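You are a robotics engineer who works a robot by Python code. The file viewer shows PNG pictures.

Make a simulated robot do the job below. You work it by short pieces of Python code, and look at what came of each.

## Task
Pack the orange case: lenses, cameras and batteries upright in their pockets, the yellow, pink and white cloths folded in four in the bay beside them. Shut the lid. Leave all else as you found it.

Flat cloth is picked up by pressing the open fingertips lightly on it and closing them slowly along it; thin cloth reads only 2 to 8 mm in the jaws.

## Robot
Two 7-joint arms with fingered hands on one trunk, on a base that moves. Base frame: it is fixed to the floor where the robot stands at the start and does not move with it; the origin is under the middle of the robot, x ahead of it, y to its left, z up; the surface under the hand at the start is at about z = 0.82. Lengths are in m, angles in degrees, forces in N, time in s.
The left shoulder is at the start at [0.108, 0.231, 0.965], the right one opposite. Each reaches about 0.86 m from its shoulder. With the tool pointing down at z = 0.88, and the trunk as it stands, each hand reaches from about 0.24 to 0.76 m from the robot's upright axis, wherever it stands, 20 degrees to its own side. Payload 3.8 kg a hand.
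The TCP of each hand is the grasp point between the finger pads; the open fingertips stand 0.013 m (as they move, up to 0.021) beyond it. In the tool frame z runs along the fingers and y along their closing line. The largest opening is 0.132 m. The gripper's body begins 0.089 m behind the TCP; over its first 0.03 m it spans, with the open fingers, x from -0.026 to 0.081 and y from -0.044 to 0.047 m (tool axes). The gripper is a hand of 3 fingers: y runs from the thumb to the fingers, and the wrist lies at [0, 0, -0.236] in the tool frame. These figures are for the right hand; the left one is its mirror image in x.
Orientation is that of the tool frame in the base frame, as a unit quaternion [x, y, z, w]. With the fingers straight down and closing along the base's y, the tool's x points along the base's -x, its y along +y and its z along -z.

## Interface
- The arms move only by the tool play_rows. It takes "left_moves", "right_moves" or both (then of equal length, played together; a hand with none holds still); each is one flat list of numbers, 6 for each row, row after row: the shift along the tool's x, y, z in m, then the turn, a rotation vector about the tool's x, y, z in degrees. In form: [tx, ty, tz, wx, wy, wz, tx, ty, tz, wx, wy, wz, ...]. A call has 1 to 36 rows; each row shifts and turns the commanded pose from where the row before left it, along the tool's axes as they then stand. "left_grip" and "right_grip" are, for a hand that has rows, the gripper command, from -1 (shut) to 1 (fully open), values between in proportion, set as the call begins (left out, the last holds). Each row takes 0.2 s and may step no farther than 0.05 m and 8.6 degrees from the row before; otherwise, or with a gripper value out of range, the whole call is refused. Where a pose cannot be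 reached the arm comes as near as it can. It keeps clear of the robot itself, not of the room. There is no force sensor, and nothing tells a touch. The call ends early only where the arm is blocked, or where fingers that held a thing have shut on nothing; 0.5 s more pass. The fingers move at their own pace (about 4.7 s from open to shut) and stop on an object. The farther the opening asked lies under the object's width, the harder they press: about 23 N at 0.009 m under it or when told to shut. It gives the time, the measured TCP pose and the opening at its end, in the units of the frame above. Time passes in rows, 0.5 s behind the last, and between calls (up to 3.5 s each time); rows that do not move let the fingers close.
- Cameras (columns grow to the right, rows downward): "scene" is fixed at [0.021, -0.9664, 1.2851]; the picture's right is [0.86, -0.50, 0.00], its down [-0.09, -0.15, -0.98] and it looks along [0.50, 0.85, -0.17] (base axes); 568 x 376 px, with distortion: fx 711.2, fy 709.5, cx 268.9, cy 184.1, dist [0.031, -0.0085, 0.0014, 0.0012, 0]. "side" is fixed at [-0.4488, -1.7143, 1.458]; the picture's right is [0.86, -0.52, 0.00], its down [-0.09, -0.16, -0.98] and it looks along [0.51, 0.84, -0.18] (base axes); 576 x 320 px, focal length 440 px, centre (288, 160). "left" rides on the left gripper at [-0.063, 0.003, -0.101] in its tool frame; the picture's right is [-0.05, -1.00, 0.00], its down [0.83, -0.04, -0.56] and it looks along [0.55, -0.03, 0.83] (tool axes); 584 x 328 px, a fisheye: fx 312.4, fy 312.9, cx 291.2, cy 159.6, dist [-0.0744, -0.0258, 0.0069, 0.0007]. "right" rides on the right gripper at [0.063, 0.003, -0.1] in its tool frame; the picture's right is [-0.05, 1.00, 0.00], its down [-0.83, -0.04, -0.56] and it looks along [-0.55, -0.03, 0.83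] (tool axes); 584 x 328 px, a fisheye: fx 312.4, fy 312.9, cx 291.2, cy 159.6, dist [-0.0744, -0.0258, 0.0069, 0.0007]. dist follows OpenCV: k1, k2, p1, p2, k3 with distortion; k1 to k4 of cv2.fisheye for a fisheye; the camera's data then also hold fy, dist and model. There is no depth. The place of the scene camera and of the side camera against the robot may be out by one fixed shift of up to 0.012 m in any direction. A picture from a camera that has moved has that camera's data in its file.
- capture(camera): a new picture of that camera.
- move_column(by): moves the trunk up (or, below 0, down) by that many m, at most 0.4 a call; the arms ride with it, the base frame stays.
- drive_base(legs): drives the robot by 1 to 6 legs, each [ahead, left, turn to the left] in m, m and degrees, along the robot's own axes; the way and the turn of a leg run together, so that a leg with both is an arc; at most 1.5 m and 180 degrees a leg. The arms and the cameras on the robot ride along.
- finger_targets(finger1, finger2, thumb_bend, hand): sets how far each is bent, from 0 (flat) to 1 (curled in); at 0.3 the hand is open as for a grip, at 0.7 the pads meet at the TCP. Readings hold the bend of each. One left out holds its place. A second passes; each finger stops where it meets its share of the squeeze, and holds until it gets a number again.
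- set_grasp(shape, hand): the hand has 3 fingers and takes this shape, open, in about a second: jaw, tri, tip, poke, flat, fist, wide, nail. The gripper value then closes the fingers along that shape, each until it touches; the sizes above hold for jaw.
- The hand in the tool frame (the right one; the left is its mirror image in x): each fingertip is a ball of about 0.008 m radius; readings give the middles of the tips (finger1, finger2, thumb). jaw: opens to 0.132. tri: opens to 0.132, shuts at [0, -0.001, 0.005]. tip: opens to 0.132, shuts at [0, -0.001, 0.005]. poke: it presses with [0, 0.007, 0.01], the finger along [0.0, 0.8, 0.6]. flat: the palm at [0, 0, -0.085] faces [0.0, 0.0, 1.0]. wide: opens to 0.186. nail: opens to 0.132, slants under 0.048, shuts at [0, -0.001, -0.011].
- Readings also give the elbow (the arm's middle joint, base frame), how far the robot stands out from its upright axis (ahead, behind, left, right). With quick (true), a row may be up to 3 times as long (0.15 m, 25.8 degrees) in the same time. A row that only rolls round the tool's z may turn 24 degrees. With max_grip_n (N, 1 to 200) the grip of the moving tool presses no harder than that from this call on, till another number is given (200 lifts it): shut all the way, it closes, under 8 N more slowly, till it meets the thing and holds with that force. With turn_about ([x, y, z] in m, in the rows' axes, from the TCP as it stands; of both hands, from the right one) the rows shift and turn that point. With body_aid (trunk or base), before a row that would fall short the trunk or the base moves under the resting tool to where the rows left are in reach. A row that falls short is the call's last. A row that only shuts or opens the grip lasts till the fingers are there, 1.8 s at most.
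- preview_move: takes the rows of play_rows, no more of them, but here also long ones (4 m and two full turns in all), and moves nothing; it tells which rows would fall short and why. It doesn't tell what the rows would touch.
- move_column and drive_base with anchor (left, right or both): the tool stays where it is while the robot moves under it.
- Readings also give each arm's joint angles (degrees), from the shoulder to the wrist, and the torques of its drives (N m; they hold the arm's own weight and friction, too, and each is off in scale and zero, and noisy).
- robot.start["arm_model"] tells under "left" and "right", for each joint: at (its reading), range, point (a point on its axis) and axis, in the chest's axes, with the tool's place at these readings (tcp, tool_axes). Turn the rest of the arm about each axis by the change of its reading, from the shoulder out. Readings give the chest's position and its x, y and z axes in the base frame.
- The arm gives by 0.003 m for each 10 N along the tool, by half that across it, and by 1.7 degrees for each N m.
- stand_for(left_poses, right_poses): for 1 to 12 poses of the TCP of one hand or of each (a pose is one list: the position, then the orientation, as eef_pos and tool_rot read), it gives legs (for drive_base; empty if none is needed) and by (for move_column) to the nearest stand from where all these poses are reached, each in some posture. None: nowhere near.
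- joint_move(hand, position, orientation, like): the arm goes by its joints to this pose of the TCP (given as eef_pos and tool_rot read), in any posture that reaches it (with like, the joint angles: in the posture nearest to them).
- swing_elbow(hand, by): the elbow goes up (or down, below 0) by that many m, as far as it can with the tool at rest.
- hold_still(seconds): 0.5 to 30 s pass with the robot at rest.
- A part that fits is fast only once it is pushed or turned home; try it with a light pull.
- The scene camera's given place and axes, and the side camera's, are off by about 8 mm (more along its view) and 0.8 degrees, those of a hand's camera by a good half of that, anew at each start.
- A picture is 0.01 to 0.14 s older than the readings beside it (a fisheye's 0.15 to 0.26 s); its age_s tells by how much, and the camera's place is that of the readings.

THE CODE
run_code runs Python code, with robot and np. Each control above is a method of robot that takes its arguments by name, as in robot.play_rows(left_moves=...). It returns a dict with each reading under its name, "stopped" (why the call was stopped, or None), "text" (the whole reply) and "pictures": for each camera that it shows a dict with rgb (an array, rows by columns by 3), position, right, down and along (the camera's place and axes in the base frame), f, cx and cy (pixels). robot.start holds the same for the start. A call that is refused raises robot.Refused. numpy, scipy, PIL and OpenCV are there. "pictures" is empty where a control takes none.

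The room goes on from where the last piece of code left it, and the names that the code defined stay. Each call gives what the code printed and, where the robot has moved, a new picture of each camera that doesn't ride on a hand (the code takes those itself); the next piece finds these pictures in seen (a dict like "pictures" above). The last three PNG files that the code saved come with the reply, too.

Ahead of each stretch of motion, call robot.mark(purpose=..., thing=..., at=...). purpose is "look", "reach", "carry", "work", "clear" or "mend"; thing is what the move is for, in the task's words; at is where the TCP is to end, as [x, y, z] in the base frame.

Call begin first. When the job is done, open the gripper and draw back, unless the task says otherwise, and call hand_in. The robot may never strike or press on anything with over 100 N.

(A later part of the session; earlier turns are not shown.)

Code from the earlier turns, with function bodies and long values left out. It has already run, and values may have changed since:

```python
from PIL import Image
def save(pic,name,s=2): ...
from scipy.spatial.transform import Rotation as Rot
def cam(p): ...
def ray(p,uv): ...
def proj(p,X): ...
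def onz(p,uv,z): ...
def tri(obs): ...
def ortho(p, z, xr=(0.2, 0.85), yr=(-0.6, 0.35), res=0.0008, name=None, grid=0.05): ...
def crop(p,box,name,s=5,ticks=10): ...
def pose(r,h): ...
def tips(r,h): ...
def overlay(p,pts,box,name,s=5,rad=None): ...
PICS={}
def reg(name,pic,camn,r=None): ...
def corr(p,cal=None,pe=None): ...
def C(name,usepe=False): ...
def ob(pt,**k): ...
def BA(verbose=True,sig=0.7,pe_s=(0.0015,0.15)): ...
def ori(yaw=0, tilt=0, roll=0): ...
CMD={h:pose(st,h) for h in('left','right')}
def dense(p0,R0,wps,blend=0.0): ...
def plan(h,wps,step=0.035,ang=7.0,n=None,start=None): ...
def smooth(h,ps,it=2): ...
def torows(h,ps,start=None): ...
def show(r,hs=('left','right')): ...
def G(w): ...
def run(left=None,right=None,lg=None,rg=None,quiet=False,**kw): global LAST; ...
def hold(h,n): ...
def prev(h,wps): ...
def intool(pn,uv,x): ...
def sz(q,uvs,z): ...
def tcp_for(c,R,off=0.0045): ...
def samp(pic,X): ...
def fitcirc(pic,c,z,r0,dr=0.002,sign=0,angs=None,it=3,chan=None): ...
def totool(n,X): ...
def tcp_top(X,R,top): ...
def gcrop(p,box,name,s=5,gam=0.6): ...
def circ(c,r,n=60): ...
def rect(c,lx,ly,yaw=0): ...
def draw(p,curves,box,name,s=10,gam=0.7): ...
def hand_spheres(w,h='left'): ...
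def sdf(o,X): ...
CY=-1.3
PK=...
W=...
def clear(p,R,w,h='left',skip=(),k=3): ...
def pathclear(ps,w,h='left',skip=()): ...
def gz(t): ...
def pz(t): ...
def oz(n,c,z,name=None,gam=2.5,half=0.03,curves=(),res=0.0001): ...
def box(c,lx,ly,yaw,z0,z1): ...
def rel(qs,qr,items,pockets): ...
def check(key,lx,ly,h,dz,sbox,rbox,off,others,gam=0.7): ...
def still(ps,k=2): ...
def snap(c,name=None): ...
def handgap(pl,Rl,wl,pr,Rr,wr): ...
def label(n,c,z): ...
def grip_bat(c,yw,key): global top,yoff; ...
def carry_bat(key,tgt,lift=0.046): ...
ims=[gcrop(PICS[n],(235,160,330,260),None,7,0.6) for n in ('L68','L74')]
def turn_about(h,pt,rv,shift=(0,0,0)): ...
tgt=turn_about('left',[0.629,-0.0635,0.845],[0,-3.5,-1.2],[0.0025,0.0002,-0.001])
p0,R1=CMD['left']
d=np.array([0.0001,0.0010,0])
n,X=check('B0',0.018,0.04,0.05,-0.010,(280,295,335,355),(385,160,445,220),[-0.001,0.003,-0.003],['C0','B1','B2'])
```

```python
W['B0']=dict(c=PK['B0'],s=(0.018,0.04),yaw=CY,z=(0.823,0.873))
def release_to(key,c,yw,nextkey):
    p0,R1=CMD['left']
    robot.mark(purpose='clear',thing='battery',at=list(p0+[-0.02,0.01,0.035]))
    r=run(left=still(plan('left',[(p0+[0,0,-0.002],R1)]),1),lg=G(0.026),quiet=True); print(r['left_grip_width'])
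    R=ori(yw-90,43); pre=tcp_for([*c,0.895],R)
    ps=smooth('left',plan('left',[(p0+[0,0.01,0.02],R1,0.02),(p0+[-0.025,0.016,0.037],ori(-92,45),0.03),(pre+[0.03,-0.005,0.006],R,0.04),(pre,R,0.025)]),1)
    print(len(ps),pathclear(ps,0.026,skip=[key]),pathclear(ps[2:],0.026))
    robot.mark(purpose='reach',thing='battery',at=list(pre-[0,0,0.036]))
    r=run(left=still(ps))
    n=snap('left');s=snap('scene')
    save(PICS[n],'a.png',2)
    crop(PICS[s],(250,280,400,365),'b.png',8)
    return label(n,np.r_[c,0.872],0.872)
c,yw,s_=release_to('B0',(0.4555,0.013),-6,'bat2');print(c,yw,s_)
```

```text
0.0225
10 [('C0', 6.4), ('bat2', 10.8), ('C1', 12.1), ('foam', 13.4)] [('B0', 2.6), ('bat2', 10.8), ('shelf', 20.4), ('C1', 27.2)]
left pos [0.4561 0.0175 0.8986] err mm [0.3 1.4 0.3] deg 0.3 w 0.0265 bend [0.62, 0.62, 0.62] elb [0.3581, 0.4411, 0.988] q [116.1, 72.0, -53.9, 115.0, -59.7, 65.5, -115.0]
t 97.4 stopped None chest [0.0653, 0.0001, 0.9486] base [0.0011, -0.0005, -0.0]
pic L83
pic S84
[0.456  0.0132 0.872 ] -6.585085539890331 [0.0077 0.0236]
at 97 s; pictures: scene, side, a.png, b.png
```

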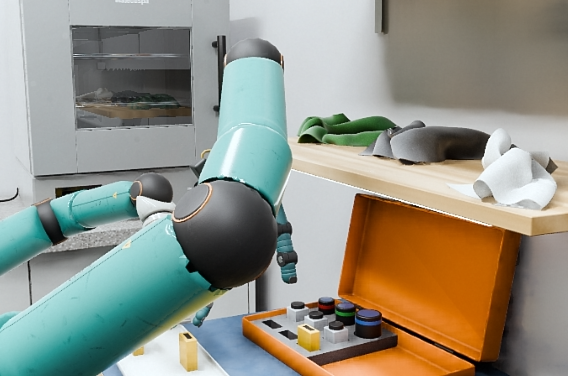

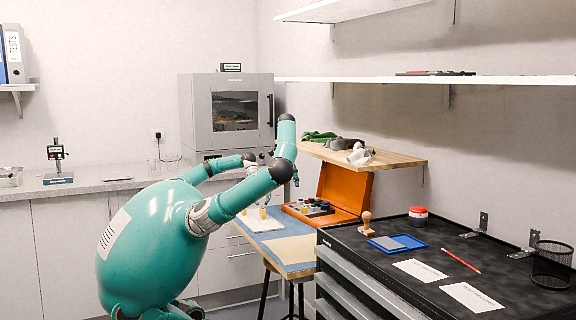

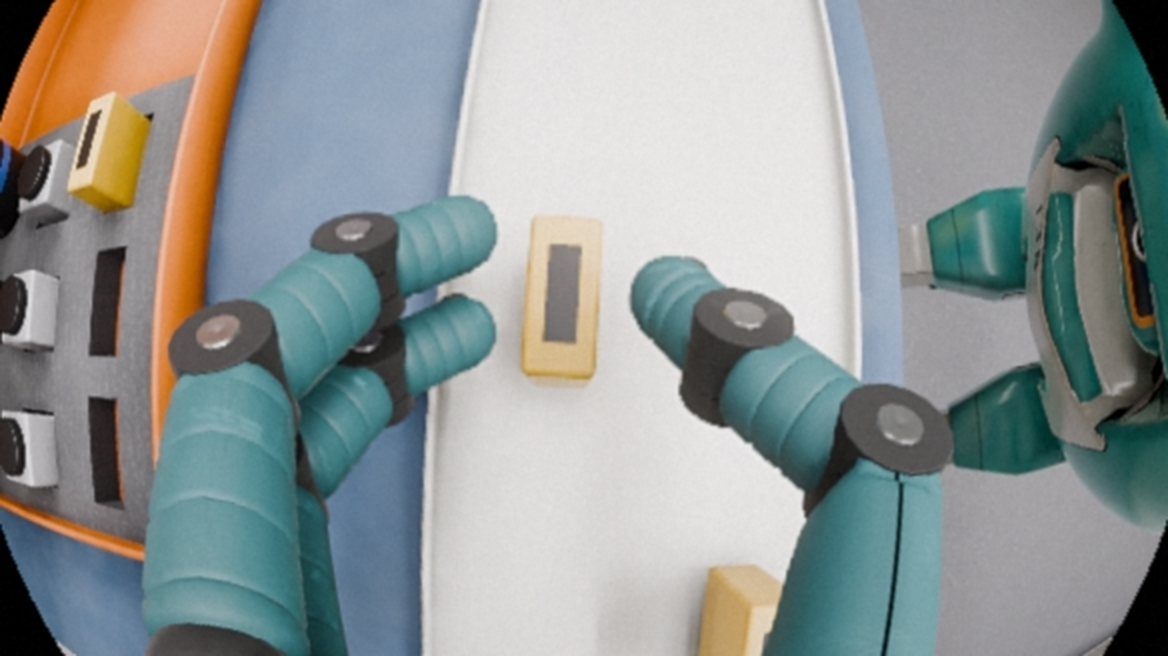

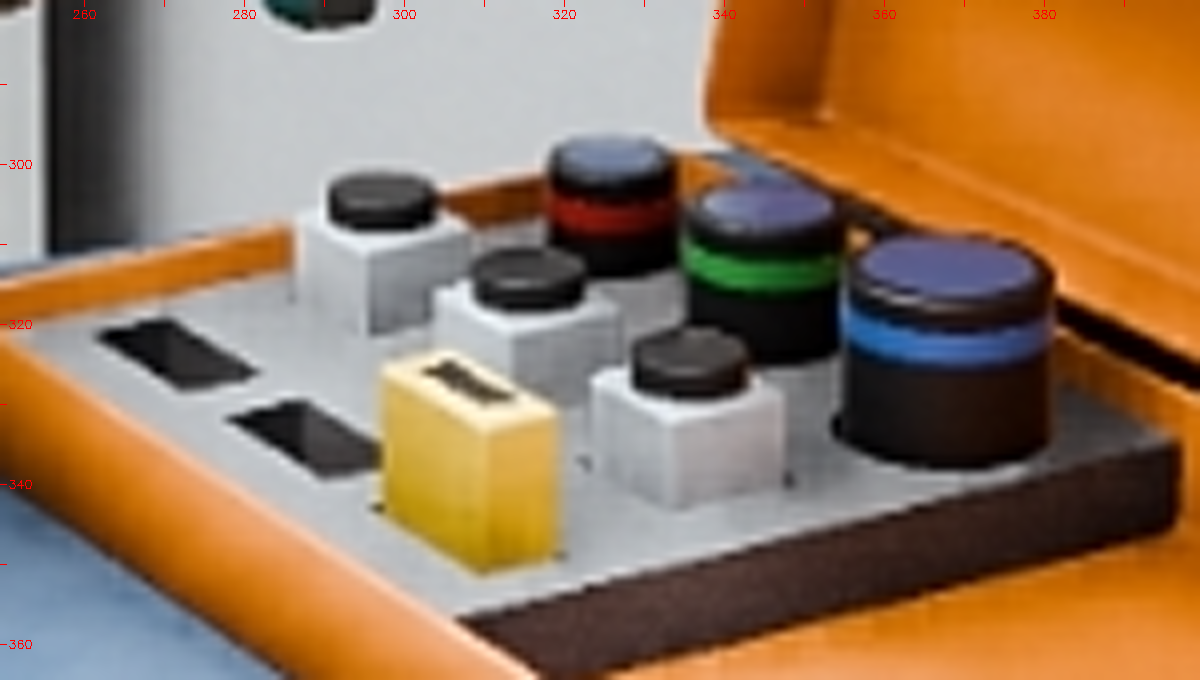

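```python
cb,y2=grip_bat(c+[0.0006,0,0],yw,'bat2')
ps=carry_bat('B1',(0.6322,-0.0045))
r=run(left=still(ps))
n,X=check('B1',0.018,0.04,0.05,0.005,(262,285,317,345),(420,160,480,220),[-0.001,0.003,-0.003],['C1','B0','B2'])
print('label',label(n,X,X[2]),C(n)['position'])
oz(n,[0.633,0.0255],0.840,'c.png',gam=0.6,half=0.02,res=0.00006);
```

```text
left pos [0.457  0.0158 0.8619] err mm [ 0.4  1.4 -0. ] deg 0.4 w 0.0147 bend [0.66, 0.66, 0.65] elb [0.359, 0.4439, 0.9698] q [111.8, 71.4, -55.2, 116.6, -63.0, 62.6, -116.7]
t 99.7 stopped None chest [0.0652, 0.0001, 0.9486] base [0.0011, -0.0005, -0.0]
pic L85
[0.4557 0.0135 0.872 ] -7.339365364518862 [0.0077 0.0236] [[-0.0124, 0.0138, 0.0054], [0.0121, 0.0145, 0.0056], [0.0003, -0.0161, 0.0038]]
12 [('C1', 11.5), ('shelf', 15.1), ('C2', 21.4), ('foam', 22.5)] 0.14511165348632146 [[0.546, 0.907], [0.573, 0.906], [0.595, 0.904], [0.614, 0.9], [0.628, 0.893], [0.633, 0.885]]
left pos [ 0.6341 -0.0007  0.8853] err mm [ 0.9  1.4 -0.1] deg 0.2 w 0.0147 bend [0.66, 0.66, 0.65] elb [0.4149, 0.3468, 0.975] q [120.6, 52.6, -58.7, 71.7, -63.0, 74.6, -133.7]
t 102.6 stopped None chest [0.0653, 0.0001, 0.9483] base [0.0011, -0.0005, -0.0]
pic L86
pic S87
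pic R88
top by FK [ 0.6331 -0.0031  0.8954]
label (array([ 0.6336, -0.0029,  0.8954]), -1.1864147613430354, array([0.0076, 0.0236])) [0.6326 0.0249 1.0036]
at 103 s; pictures: scene, side, a.png, b.png, c.png
```

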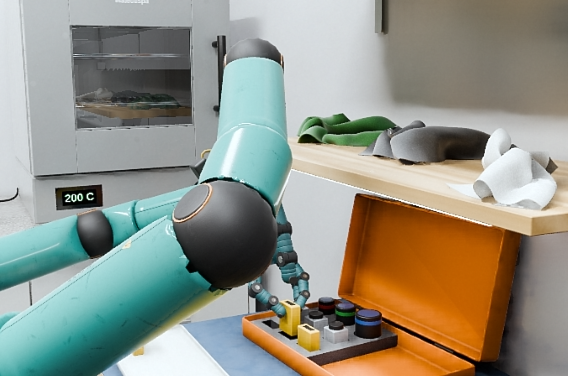

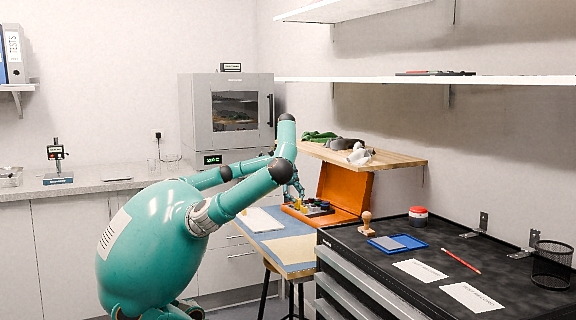

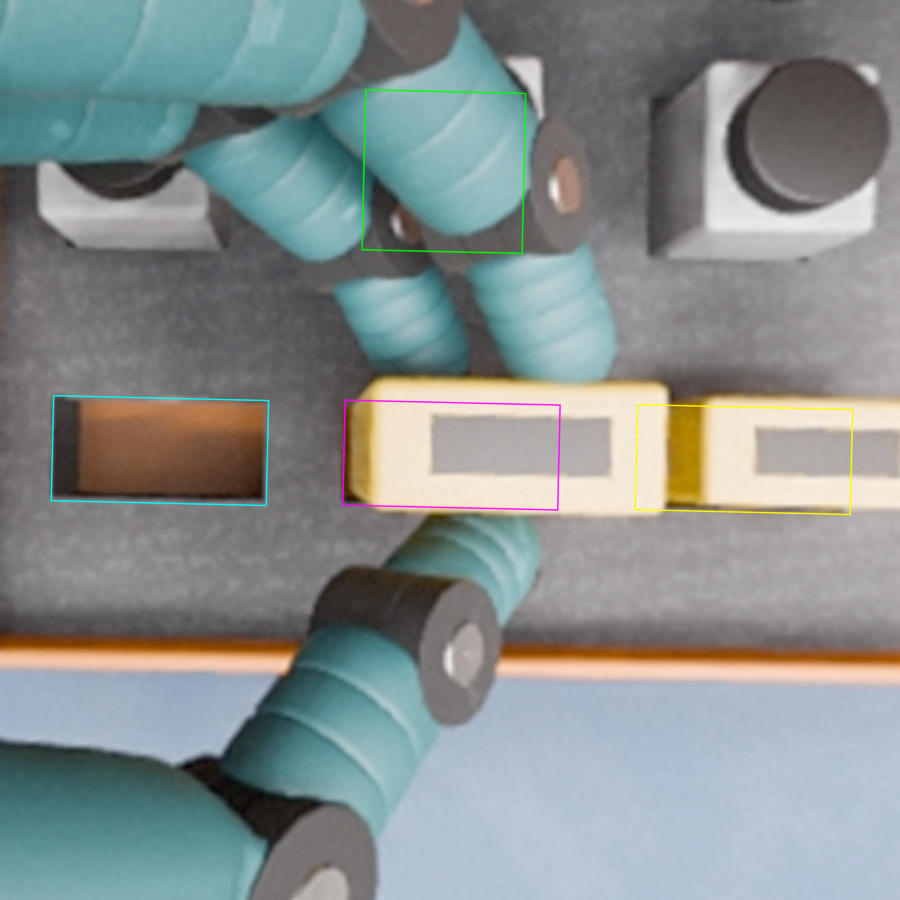

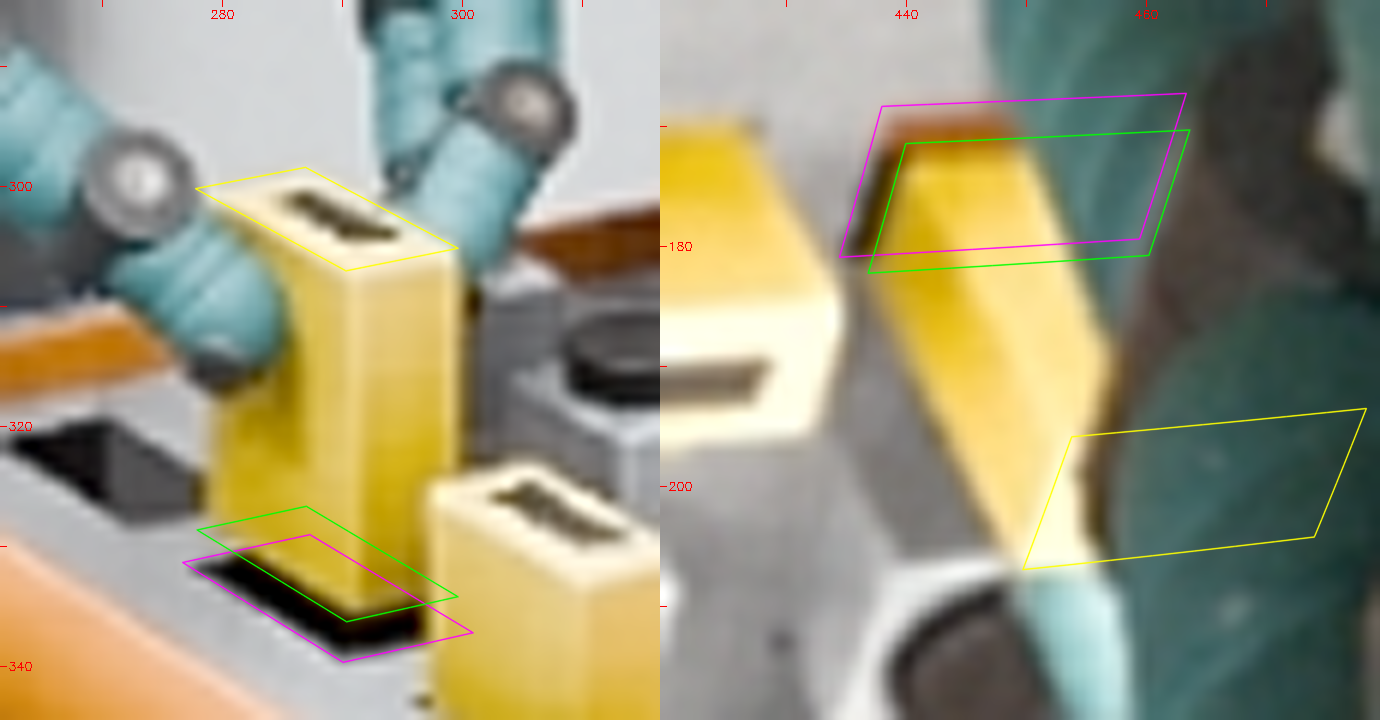

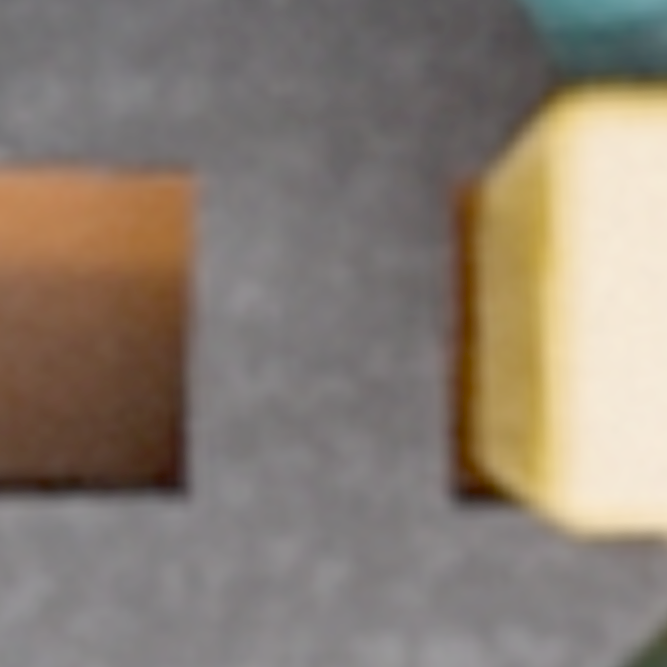

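```python
p0,R1=CMD['left']
d=np.array([-0.001,-0.0001,0])
r=run(left=plan('left',[(p0+d+[0,0,-0.002],R1,0.004),(p0+d+[0,0,-0.018],R1,0.004)]))
n,X=check('B1',0.018,0.04,0.05,-0.0125,(262,285,317,345),(420,160,480,220),[-0.001,0.003,-0.003],['C1','B0','B2'])
print('label',label(n,X,X[2]))
```

```text
left pos [ 0.6328 -0.0011  0.868 ] err mm [0.6 1.1 0.6] deg 0.2 w 0.0147 bend [0.66, 0.66, 0.65] elb [0.415, 0.3501, 0.966] q [118.7, 52.8, -58.8, 73.1, -63.7, 72.9, -133.9]
t 103.9 stopped None chest [0.0653, 0.0001, 0.9482] base [0.0011, -0.0005, -0.0]
pic L89
pic S90
pic R91
top by FK [ 0.6318 -0.0035  0.8781]
label (array([ 0.6325, -0.0034,  0.8781]), -1.1635348801664807, array([0.0076, 0.0236]))
at 104 s; pictures: scene, side, a.png, b.png
```

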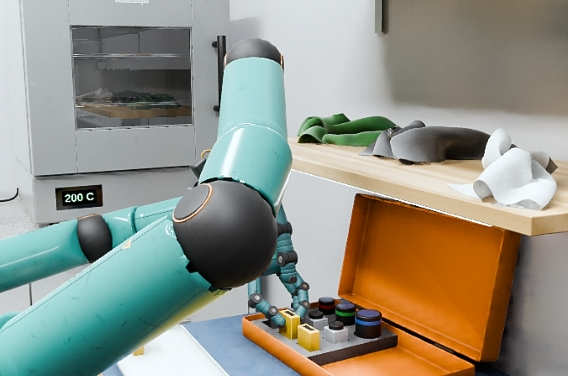

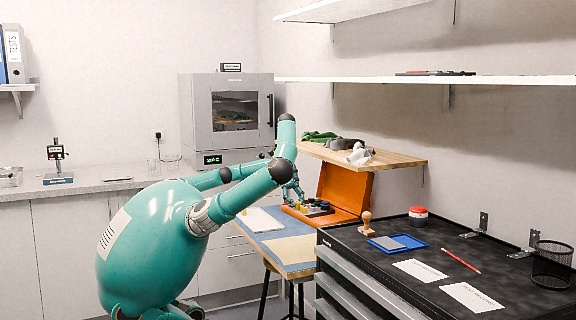

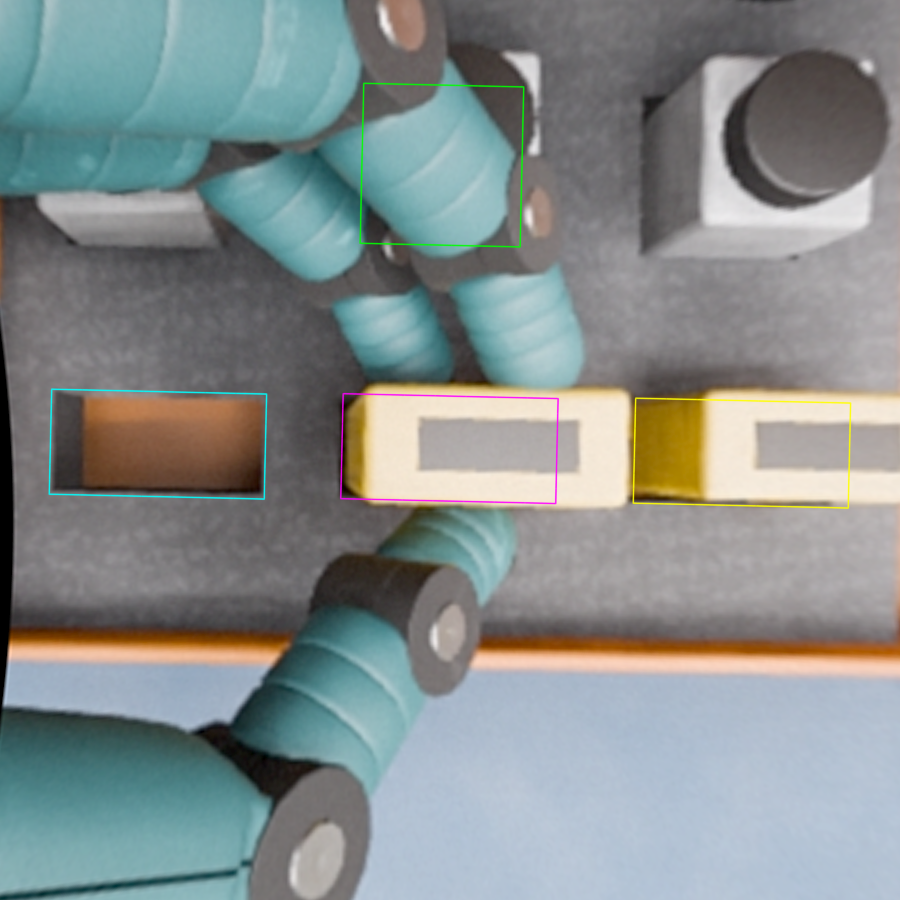

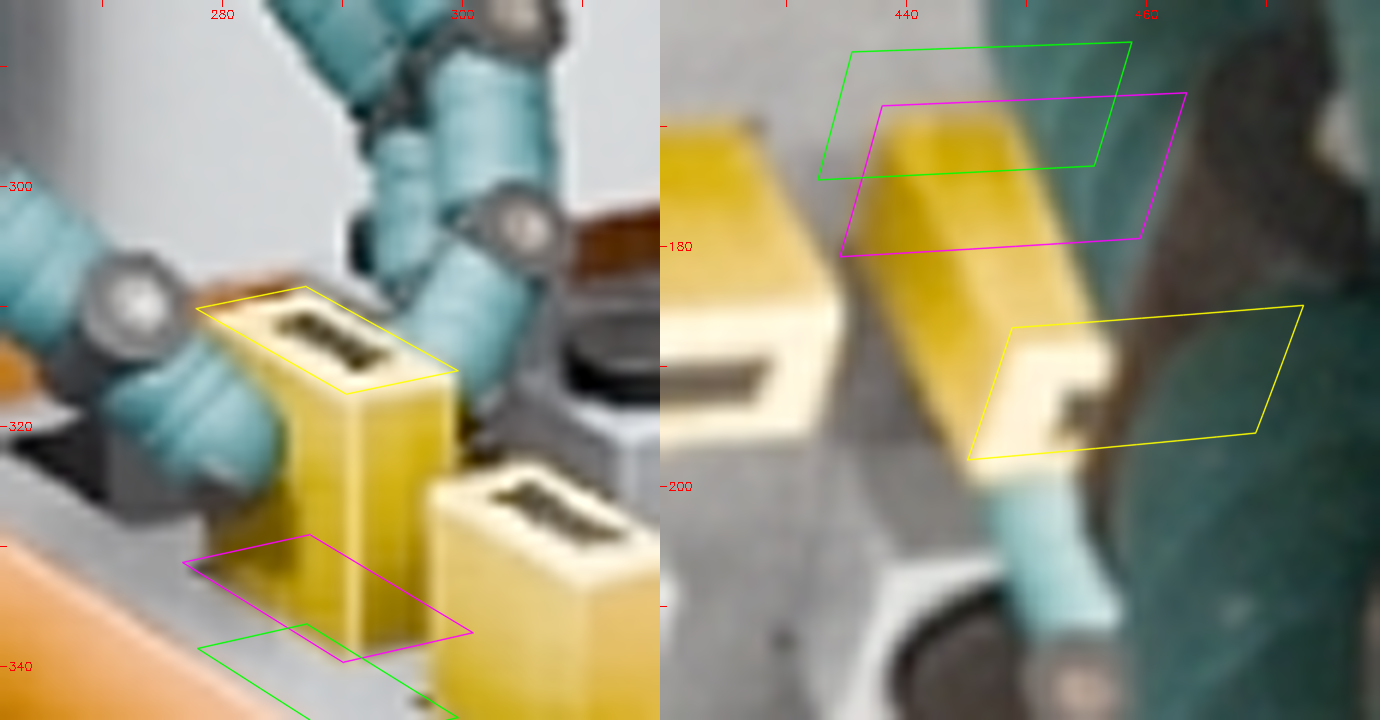

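```python
W['B1']=dict(c=PK['B1'],s=(0.018,0.04),yaw=CY,z=(0.823,0.873))
def release_to(key,c,yw,nextkey):
    p0,R1=CMD['left']
    robot.mark(purpose='clear',thing='battery',at=list(p0+[-0.02,0.01,0.035]))
    r=run(left=still(plan('left',[(p0+[0,0,-0.001],R1)]),1),lg=G(0.026),quiet=True); print(r['left_grip_width'])
    R=ori(yw-90,43); pre=tcp_for([*c,0.895],R)
    ps=smooth('left',plan('left',[(p0+[0,0.018,0.027],R1,0.017),(p0+[-0.025,0.028,0.037],ori(-92,45),0.03),(pre+[0.03,-0.005,0.006],R,0.04),(pre,R,0.025)]),1)
    print(len(ps),pathclear(ps,0.026,skip=[key]),pathclear(ps[2:],0.026))
    robot.mark(purpose='reach',thing='battery',at=list(pre-[0,0,0.036]))
    r=run(left=still(ps))
    n=snap('left')
    return label(n,np.r_[c,0.872],0.872)
c,yw,s_=release_to('B1',(0.4075,0.118),-7,'bat3');print(c,yw,s_)
assert np.linalg.norm(c[:2]-[0.4075,0.118])<0.006 and abs(yw+7)<6
cb,y2=grip_bat(c+[0.0003,0,0],yw,'bat3')
ps=carry_bat('B2',(0.6327,0.0537))
r=run(left=still(ps))
n,X=check('B2',0.018,0.04,0.05,0.005,(245,275,300,335),(420,160,480,220),[-0.001,0.003,-0.003],['C2','B1'])
print('label',label(n,X,X[2]),C(n)['position'])
oz(n,[0.634,0.0838],0.840,'c.png',gam=0.6,half=0.02,res=0.00006);
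```

```text
0.0265
10 [('C1', 9.9), ('bat3', 10.8), ('C2', 11.9), ('foam', 17.5)] [('bat3', 10.8), ('B1', 16.8), ('shelf', 20.0), ('wallF', 28.4)]
left pos [0.4087 0.1222 0.8984] err mm [0.8 1.2 0.1] deg 0.3 w 0.025 bend [0.62, 0.62, 0.62] elb [0.2582, 0.518, 1.0032] q [104.1, 94.2, -44.5, 124.1, -45.0, 67.2, -129.8]
t 107.6 stopped None chest [0.0653, 0.0001, 0.9486] base [0.0011, -0.0005, -0.0]
pic L92
[0.4076 0.116  0.872 ] -6.292333867923381 [0.0076 0.0236]
left pos [0.4083 0.1181 0.8619] err mm [ 0.4  0.9 -0. ] deg 0.3 w 0.0125 bend [0.66, 0.66, 0.66] elb [0.255, 0.521, 0.998] q [101.5, 94.6, -48.7, 127.0, -48.3, 61.7, -131.6]
t 109.9 stopped None chest [0.0651, 0.0001, 0.9491] base [0.0011, -0.0005, -0.0]
pic L93
[0.408  0.1158 0.872 ] -6.762850938920961 [0.0077 0.0239] [[-0.0121, 0.0157, 0.0052], [0.0116, 0.0148, 0.0064], [0.0, -0.0147, 0.0039]]
14 [('C2', 12.4), ('shelf', 16.8), ('wallL', 20.0), ('foam', 22.5)] 0.2213220531255722 [[0.548, 0.906], [0.573, 0.906], [0.595, 0.904], [0.614, 0.9], [0.627, 0.893], [0.633, 0.885]]
left pos [0.6332 0.0572 0.8855] err mm [0.5 1.2 0.1] deg 0.5 w 0.0125 bend [0.66, 0.66, 0.66] elb [0.401, 0.3799, 0.9701] q [117.2, 58.4, -55.2, 72.9, -61.6, 79.0, -137.9]
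t 113.2 stopped None chest [0.0649, -0.0001, 0.9494] base [0.0011, -0.0005, -0.0]
pic L94
pic S95
pic R96
top by FK [0.6332 0.0548 0.8956]
label (array([0.6334, 0.0551, 0.8956]), -0.8848016033429911, array([0.0076, 0.0237])) [0.632  0.0817 1.004 ]
at 113 s; pictures: scene, side, a.png, b.png, c.png
```

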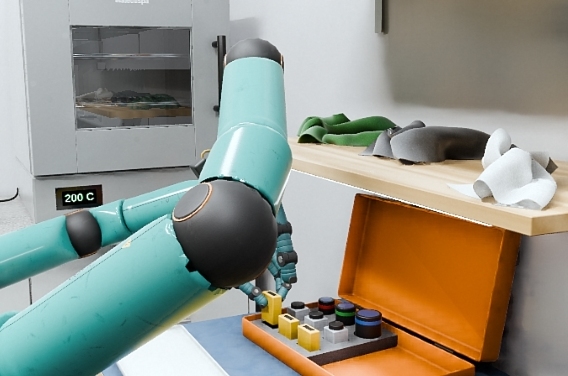

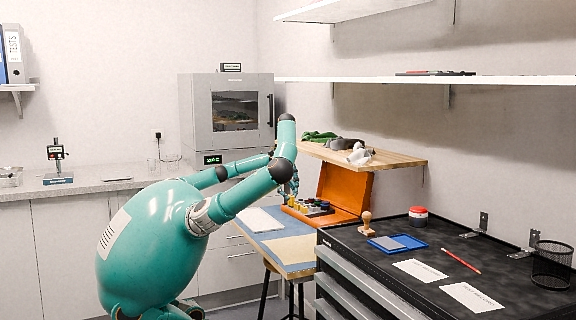

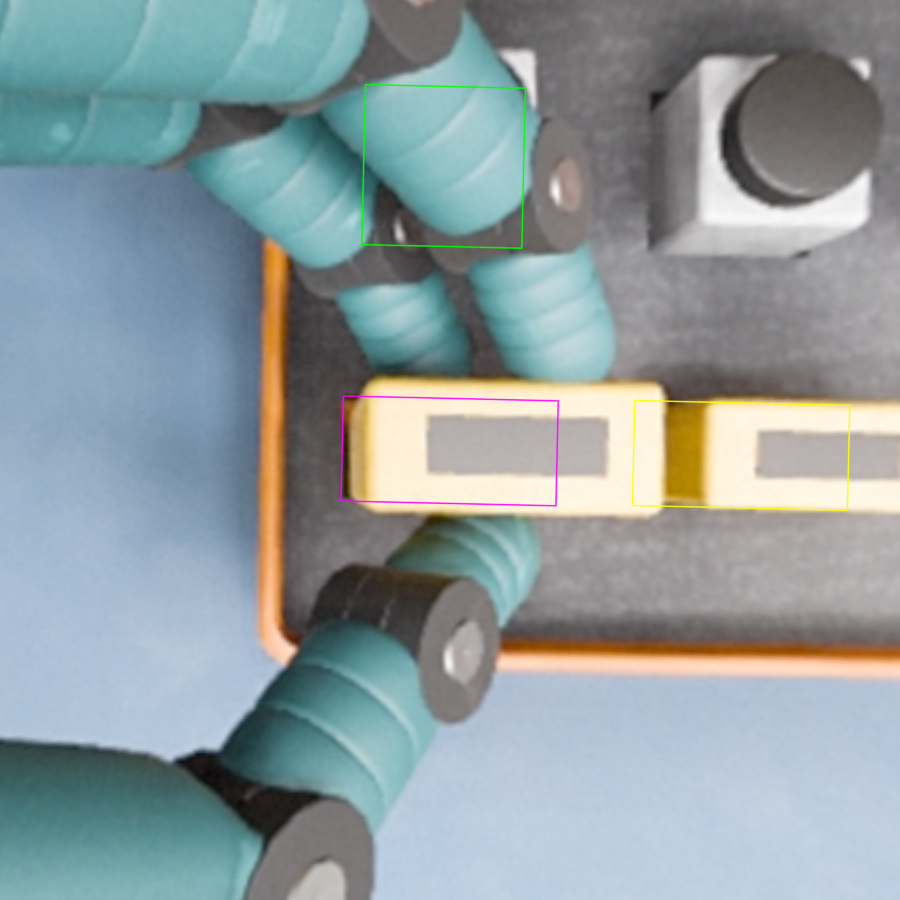

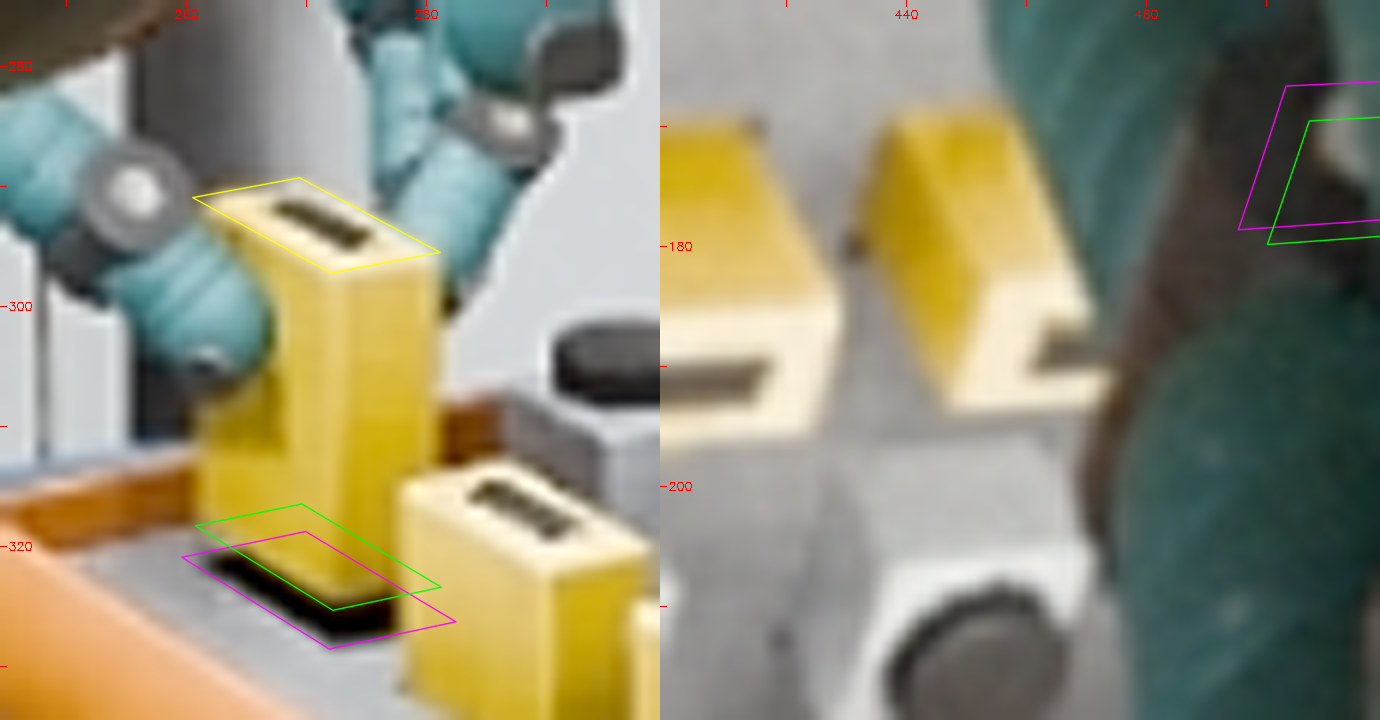

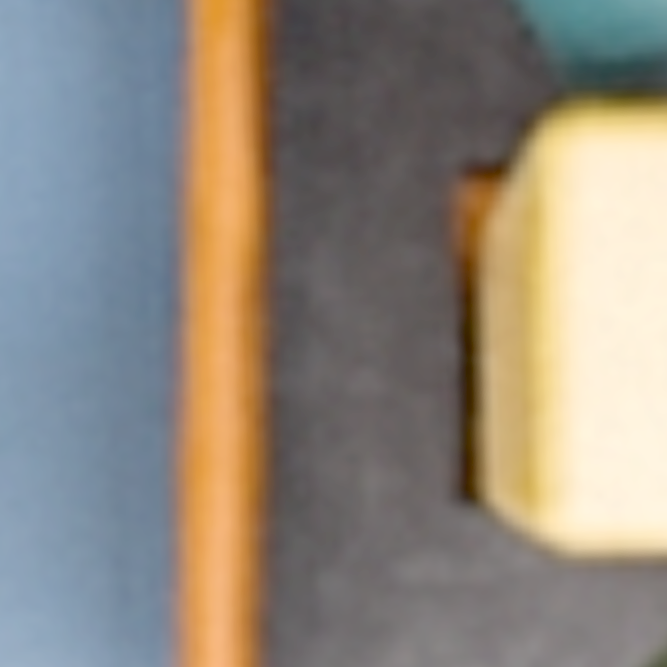

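```python
p0,R1=CMD['left']
d=np.array([0.0015,0.0001,0])
ps=plan('left',[(p0+d+[0,0,-0.001],R1,0.004)]); ps=ps+plan('left',[(p0+d+[0,0,-0.018],R1,0.004)],start=ps[-1])
r=run(left=ps)
n,X=check('B2',0.018,0.04,0.05,-0.0125,(245,275,300,335),(420,160,480,220),[-0.001,0.003,-0.003],['C2','B1'])
print('label',label(n,X,X[2]))
```

```text
left pos [0.6349 0.0572 0.8676] err mm [0.7 1.1 0.2] deg 0.5 w 0.0125 bend [0.66, 0.66, 0.66] elb [0.4, 0.3831, 0.964] q [116.1, 58.7, -56.9, 73.5, -61.2, 76.9, -139.2]
t 114.9 stopped None chest [0.065, -0.0001, 0.949] base [0.0011, -0.0005, -0.0]
pic L97
pic S98
pic R99
top by FK [0.6349 0.0548 0.8777]
label (array([0.6353, 0.0553, 0.8777]), -0.8760292742035336, array([0.0076, 0.0236]))
at 115 s; pictures: scene, side, a.png, b.png
```

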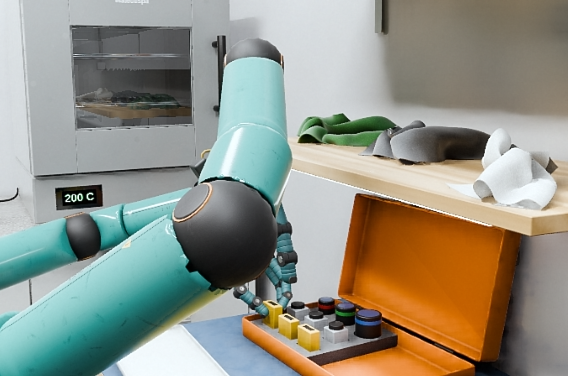

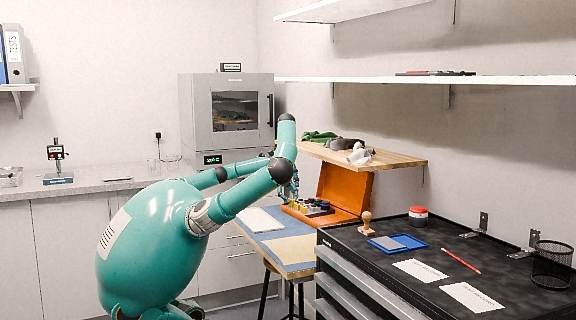

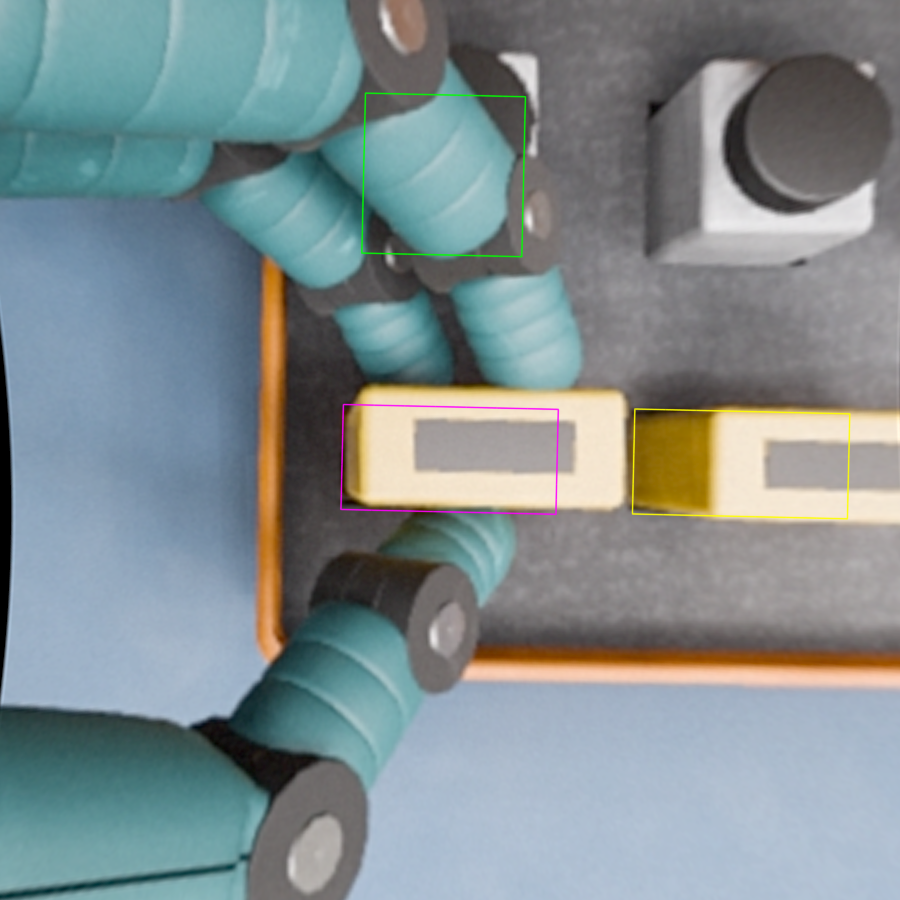

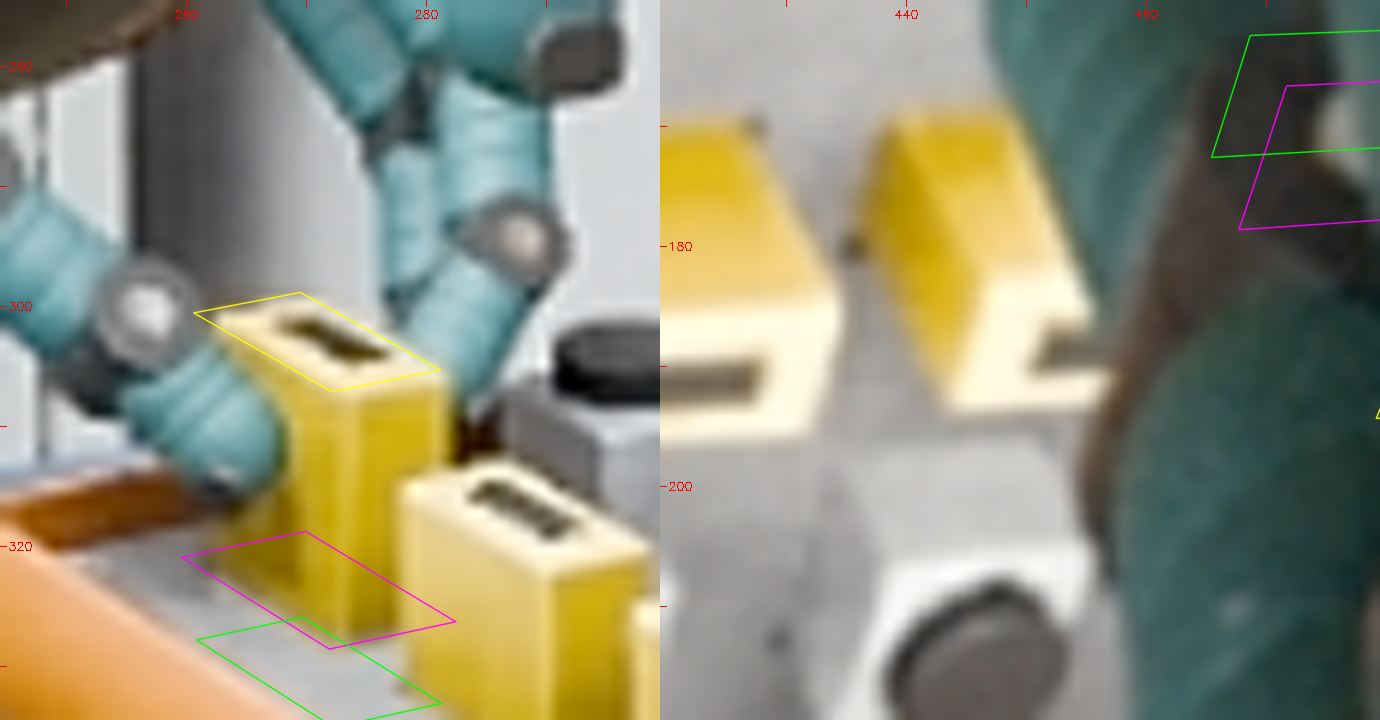

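```python
W['B2']=dict(c=PK['B2'],s=(0.018,0.04),yaw=CY,z=(0.823,0.873))
Dc=C('D0');Rc=C('R0',True)
print('yellow far',onz(Rc,[(253.5,130.5),(85.5,123)],0.819))
print('jar',tri([(Dc,(418,208.5)),(Rc,(14,266))]))
for z in (0.955,0.965,0.975): print(z,onz(Dc,[(317,228.5),(430,212),(366,234),(418,225),(388,244)],z).round(3).tolist())
for z in (0.55,0.65): print('stool',onz(Dc,[(264,262),(280,272)],z).round(3).tolist())
print('stool feet?',onz(Dc,[(259,319),(291,319),(301,319)],0.3).round(3).tolist())
for x in (0.55,0.6,0.65):
    o,d=ray(Dc,[(275,79),(400,80),(570,80)]); print('upper shelf',[(o+dd*((x+0.113*0-o[0])/dd[0])).round(2).tolist() for dd in d])
q=lambda R:list(R.as_quat())
r=robot.stand_for(left_poses=[[0.53,-0.295,0.83]+q(ori(81.5)),[0.33,-0.26,0.85]+q(Rot.from_euler('y',-30,degrees=True)*ori(81.5)),[0.36,-0.455,0.83]+q(ori(-8)),[0.74,-0.19,0.94]+q(Rot.from_euler('y',-60,degrees=True)*ori(-90))],right_poses=[[0.505,-0.475,0.83]+q(ori(81.5)),[0.30,-0.44,0.85]+q(Rot.from_euler('y',-30,degrees=True)*ori(81.5)),[0.75,-0.42,0.85]+q(ori(0,40))])
print(r['text'])
crop(PICS['D0'],(230,190,450,320),'a.png',6)
gcrop(PICS['R99'],(0,0,260,328),'b.png',4,0.45)
```

```text
yellow far [[ 0.5701 -0.2646  0.819 ]
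 [ 0.5355 -0.5159  0.819 ]]
jar (array([ 0.6803, -0.7038,  1.0172]), [0.0028, 0.0028])
0.955 [[0.374, -0.544, 0.955], [0.853, -0.611, 0.955], [0.482, -0.67, 0.955], [0.698, -0.694, 0.955], [0.481, -0.772, 0.955]]
0.965 [[0.358, -0.567, 0.965], [0.827, -0.633, 0.965], [0.463, -0.691, 0.965], [0.675, -0.714, 0.965], [0.463, -0.791, 0.965]]
0.975 [[0.341, -0.59, 0.975], [0.801, -0.654, 0.975], [0.445, -0.711, 0.975], [0.652, -0.734, 0.975], [0.445, -0.809, 0.975]]
stool [[0.521, 0.12, 0.55], [0.533, -0.02, 0.55]]
stool [[0.415, -0.081, 0.65], [0.425, -0.206, 0.65]]
stool feet? [[0.45, 0.042, 0.3], [0.584, -0.038, 0.3], [0.626, -0.063, 0.3]]
upper shelf [[0.55, 0.05, 1.45], [0.55, -0.72, 1.45], [0.55, -1.21, 1.46]]
upper shelf [[0.6, 0.14, 1.45], [0.6, -0.67, 1.45], [0.6, -1.19, 1.46]]
upper shelf [[0.65, 0.23, 1.45], [0.65, -0.62, 1.45], [0.65, -1.16, 1.45]]
legs: [[0.075, -0.3, 0.0]]
by: -0.1
at 115 s; pictures: scene, side, a.png, b.png
```

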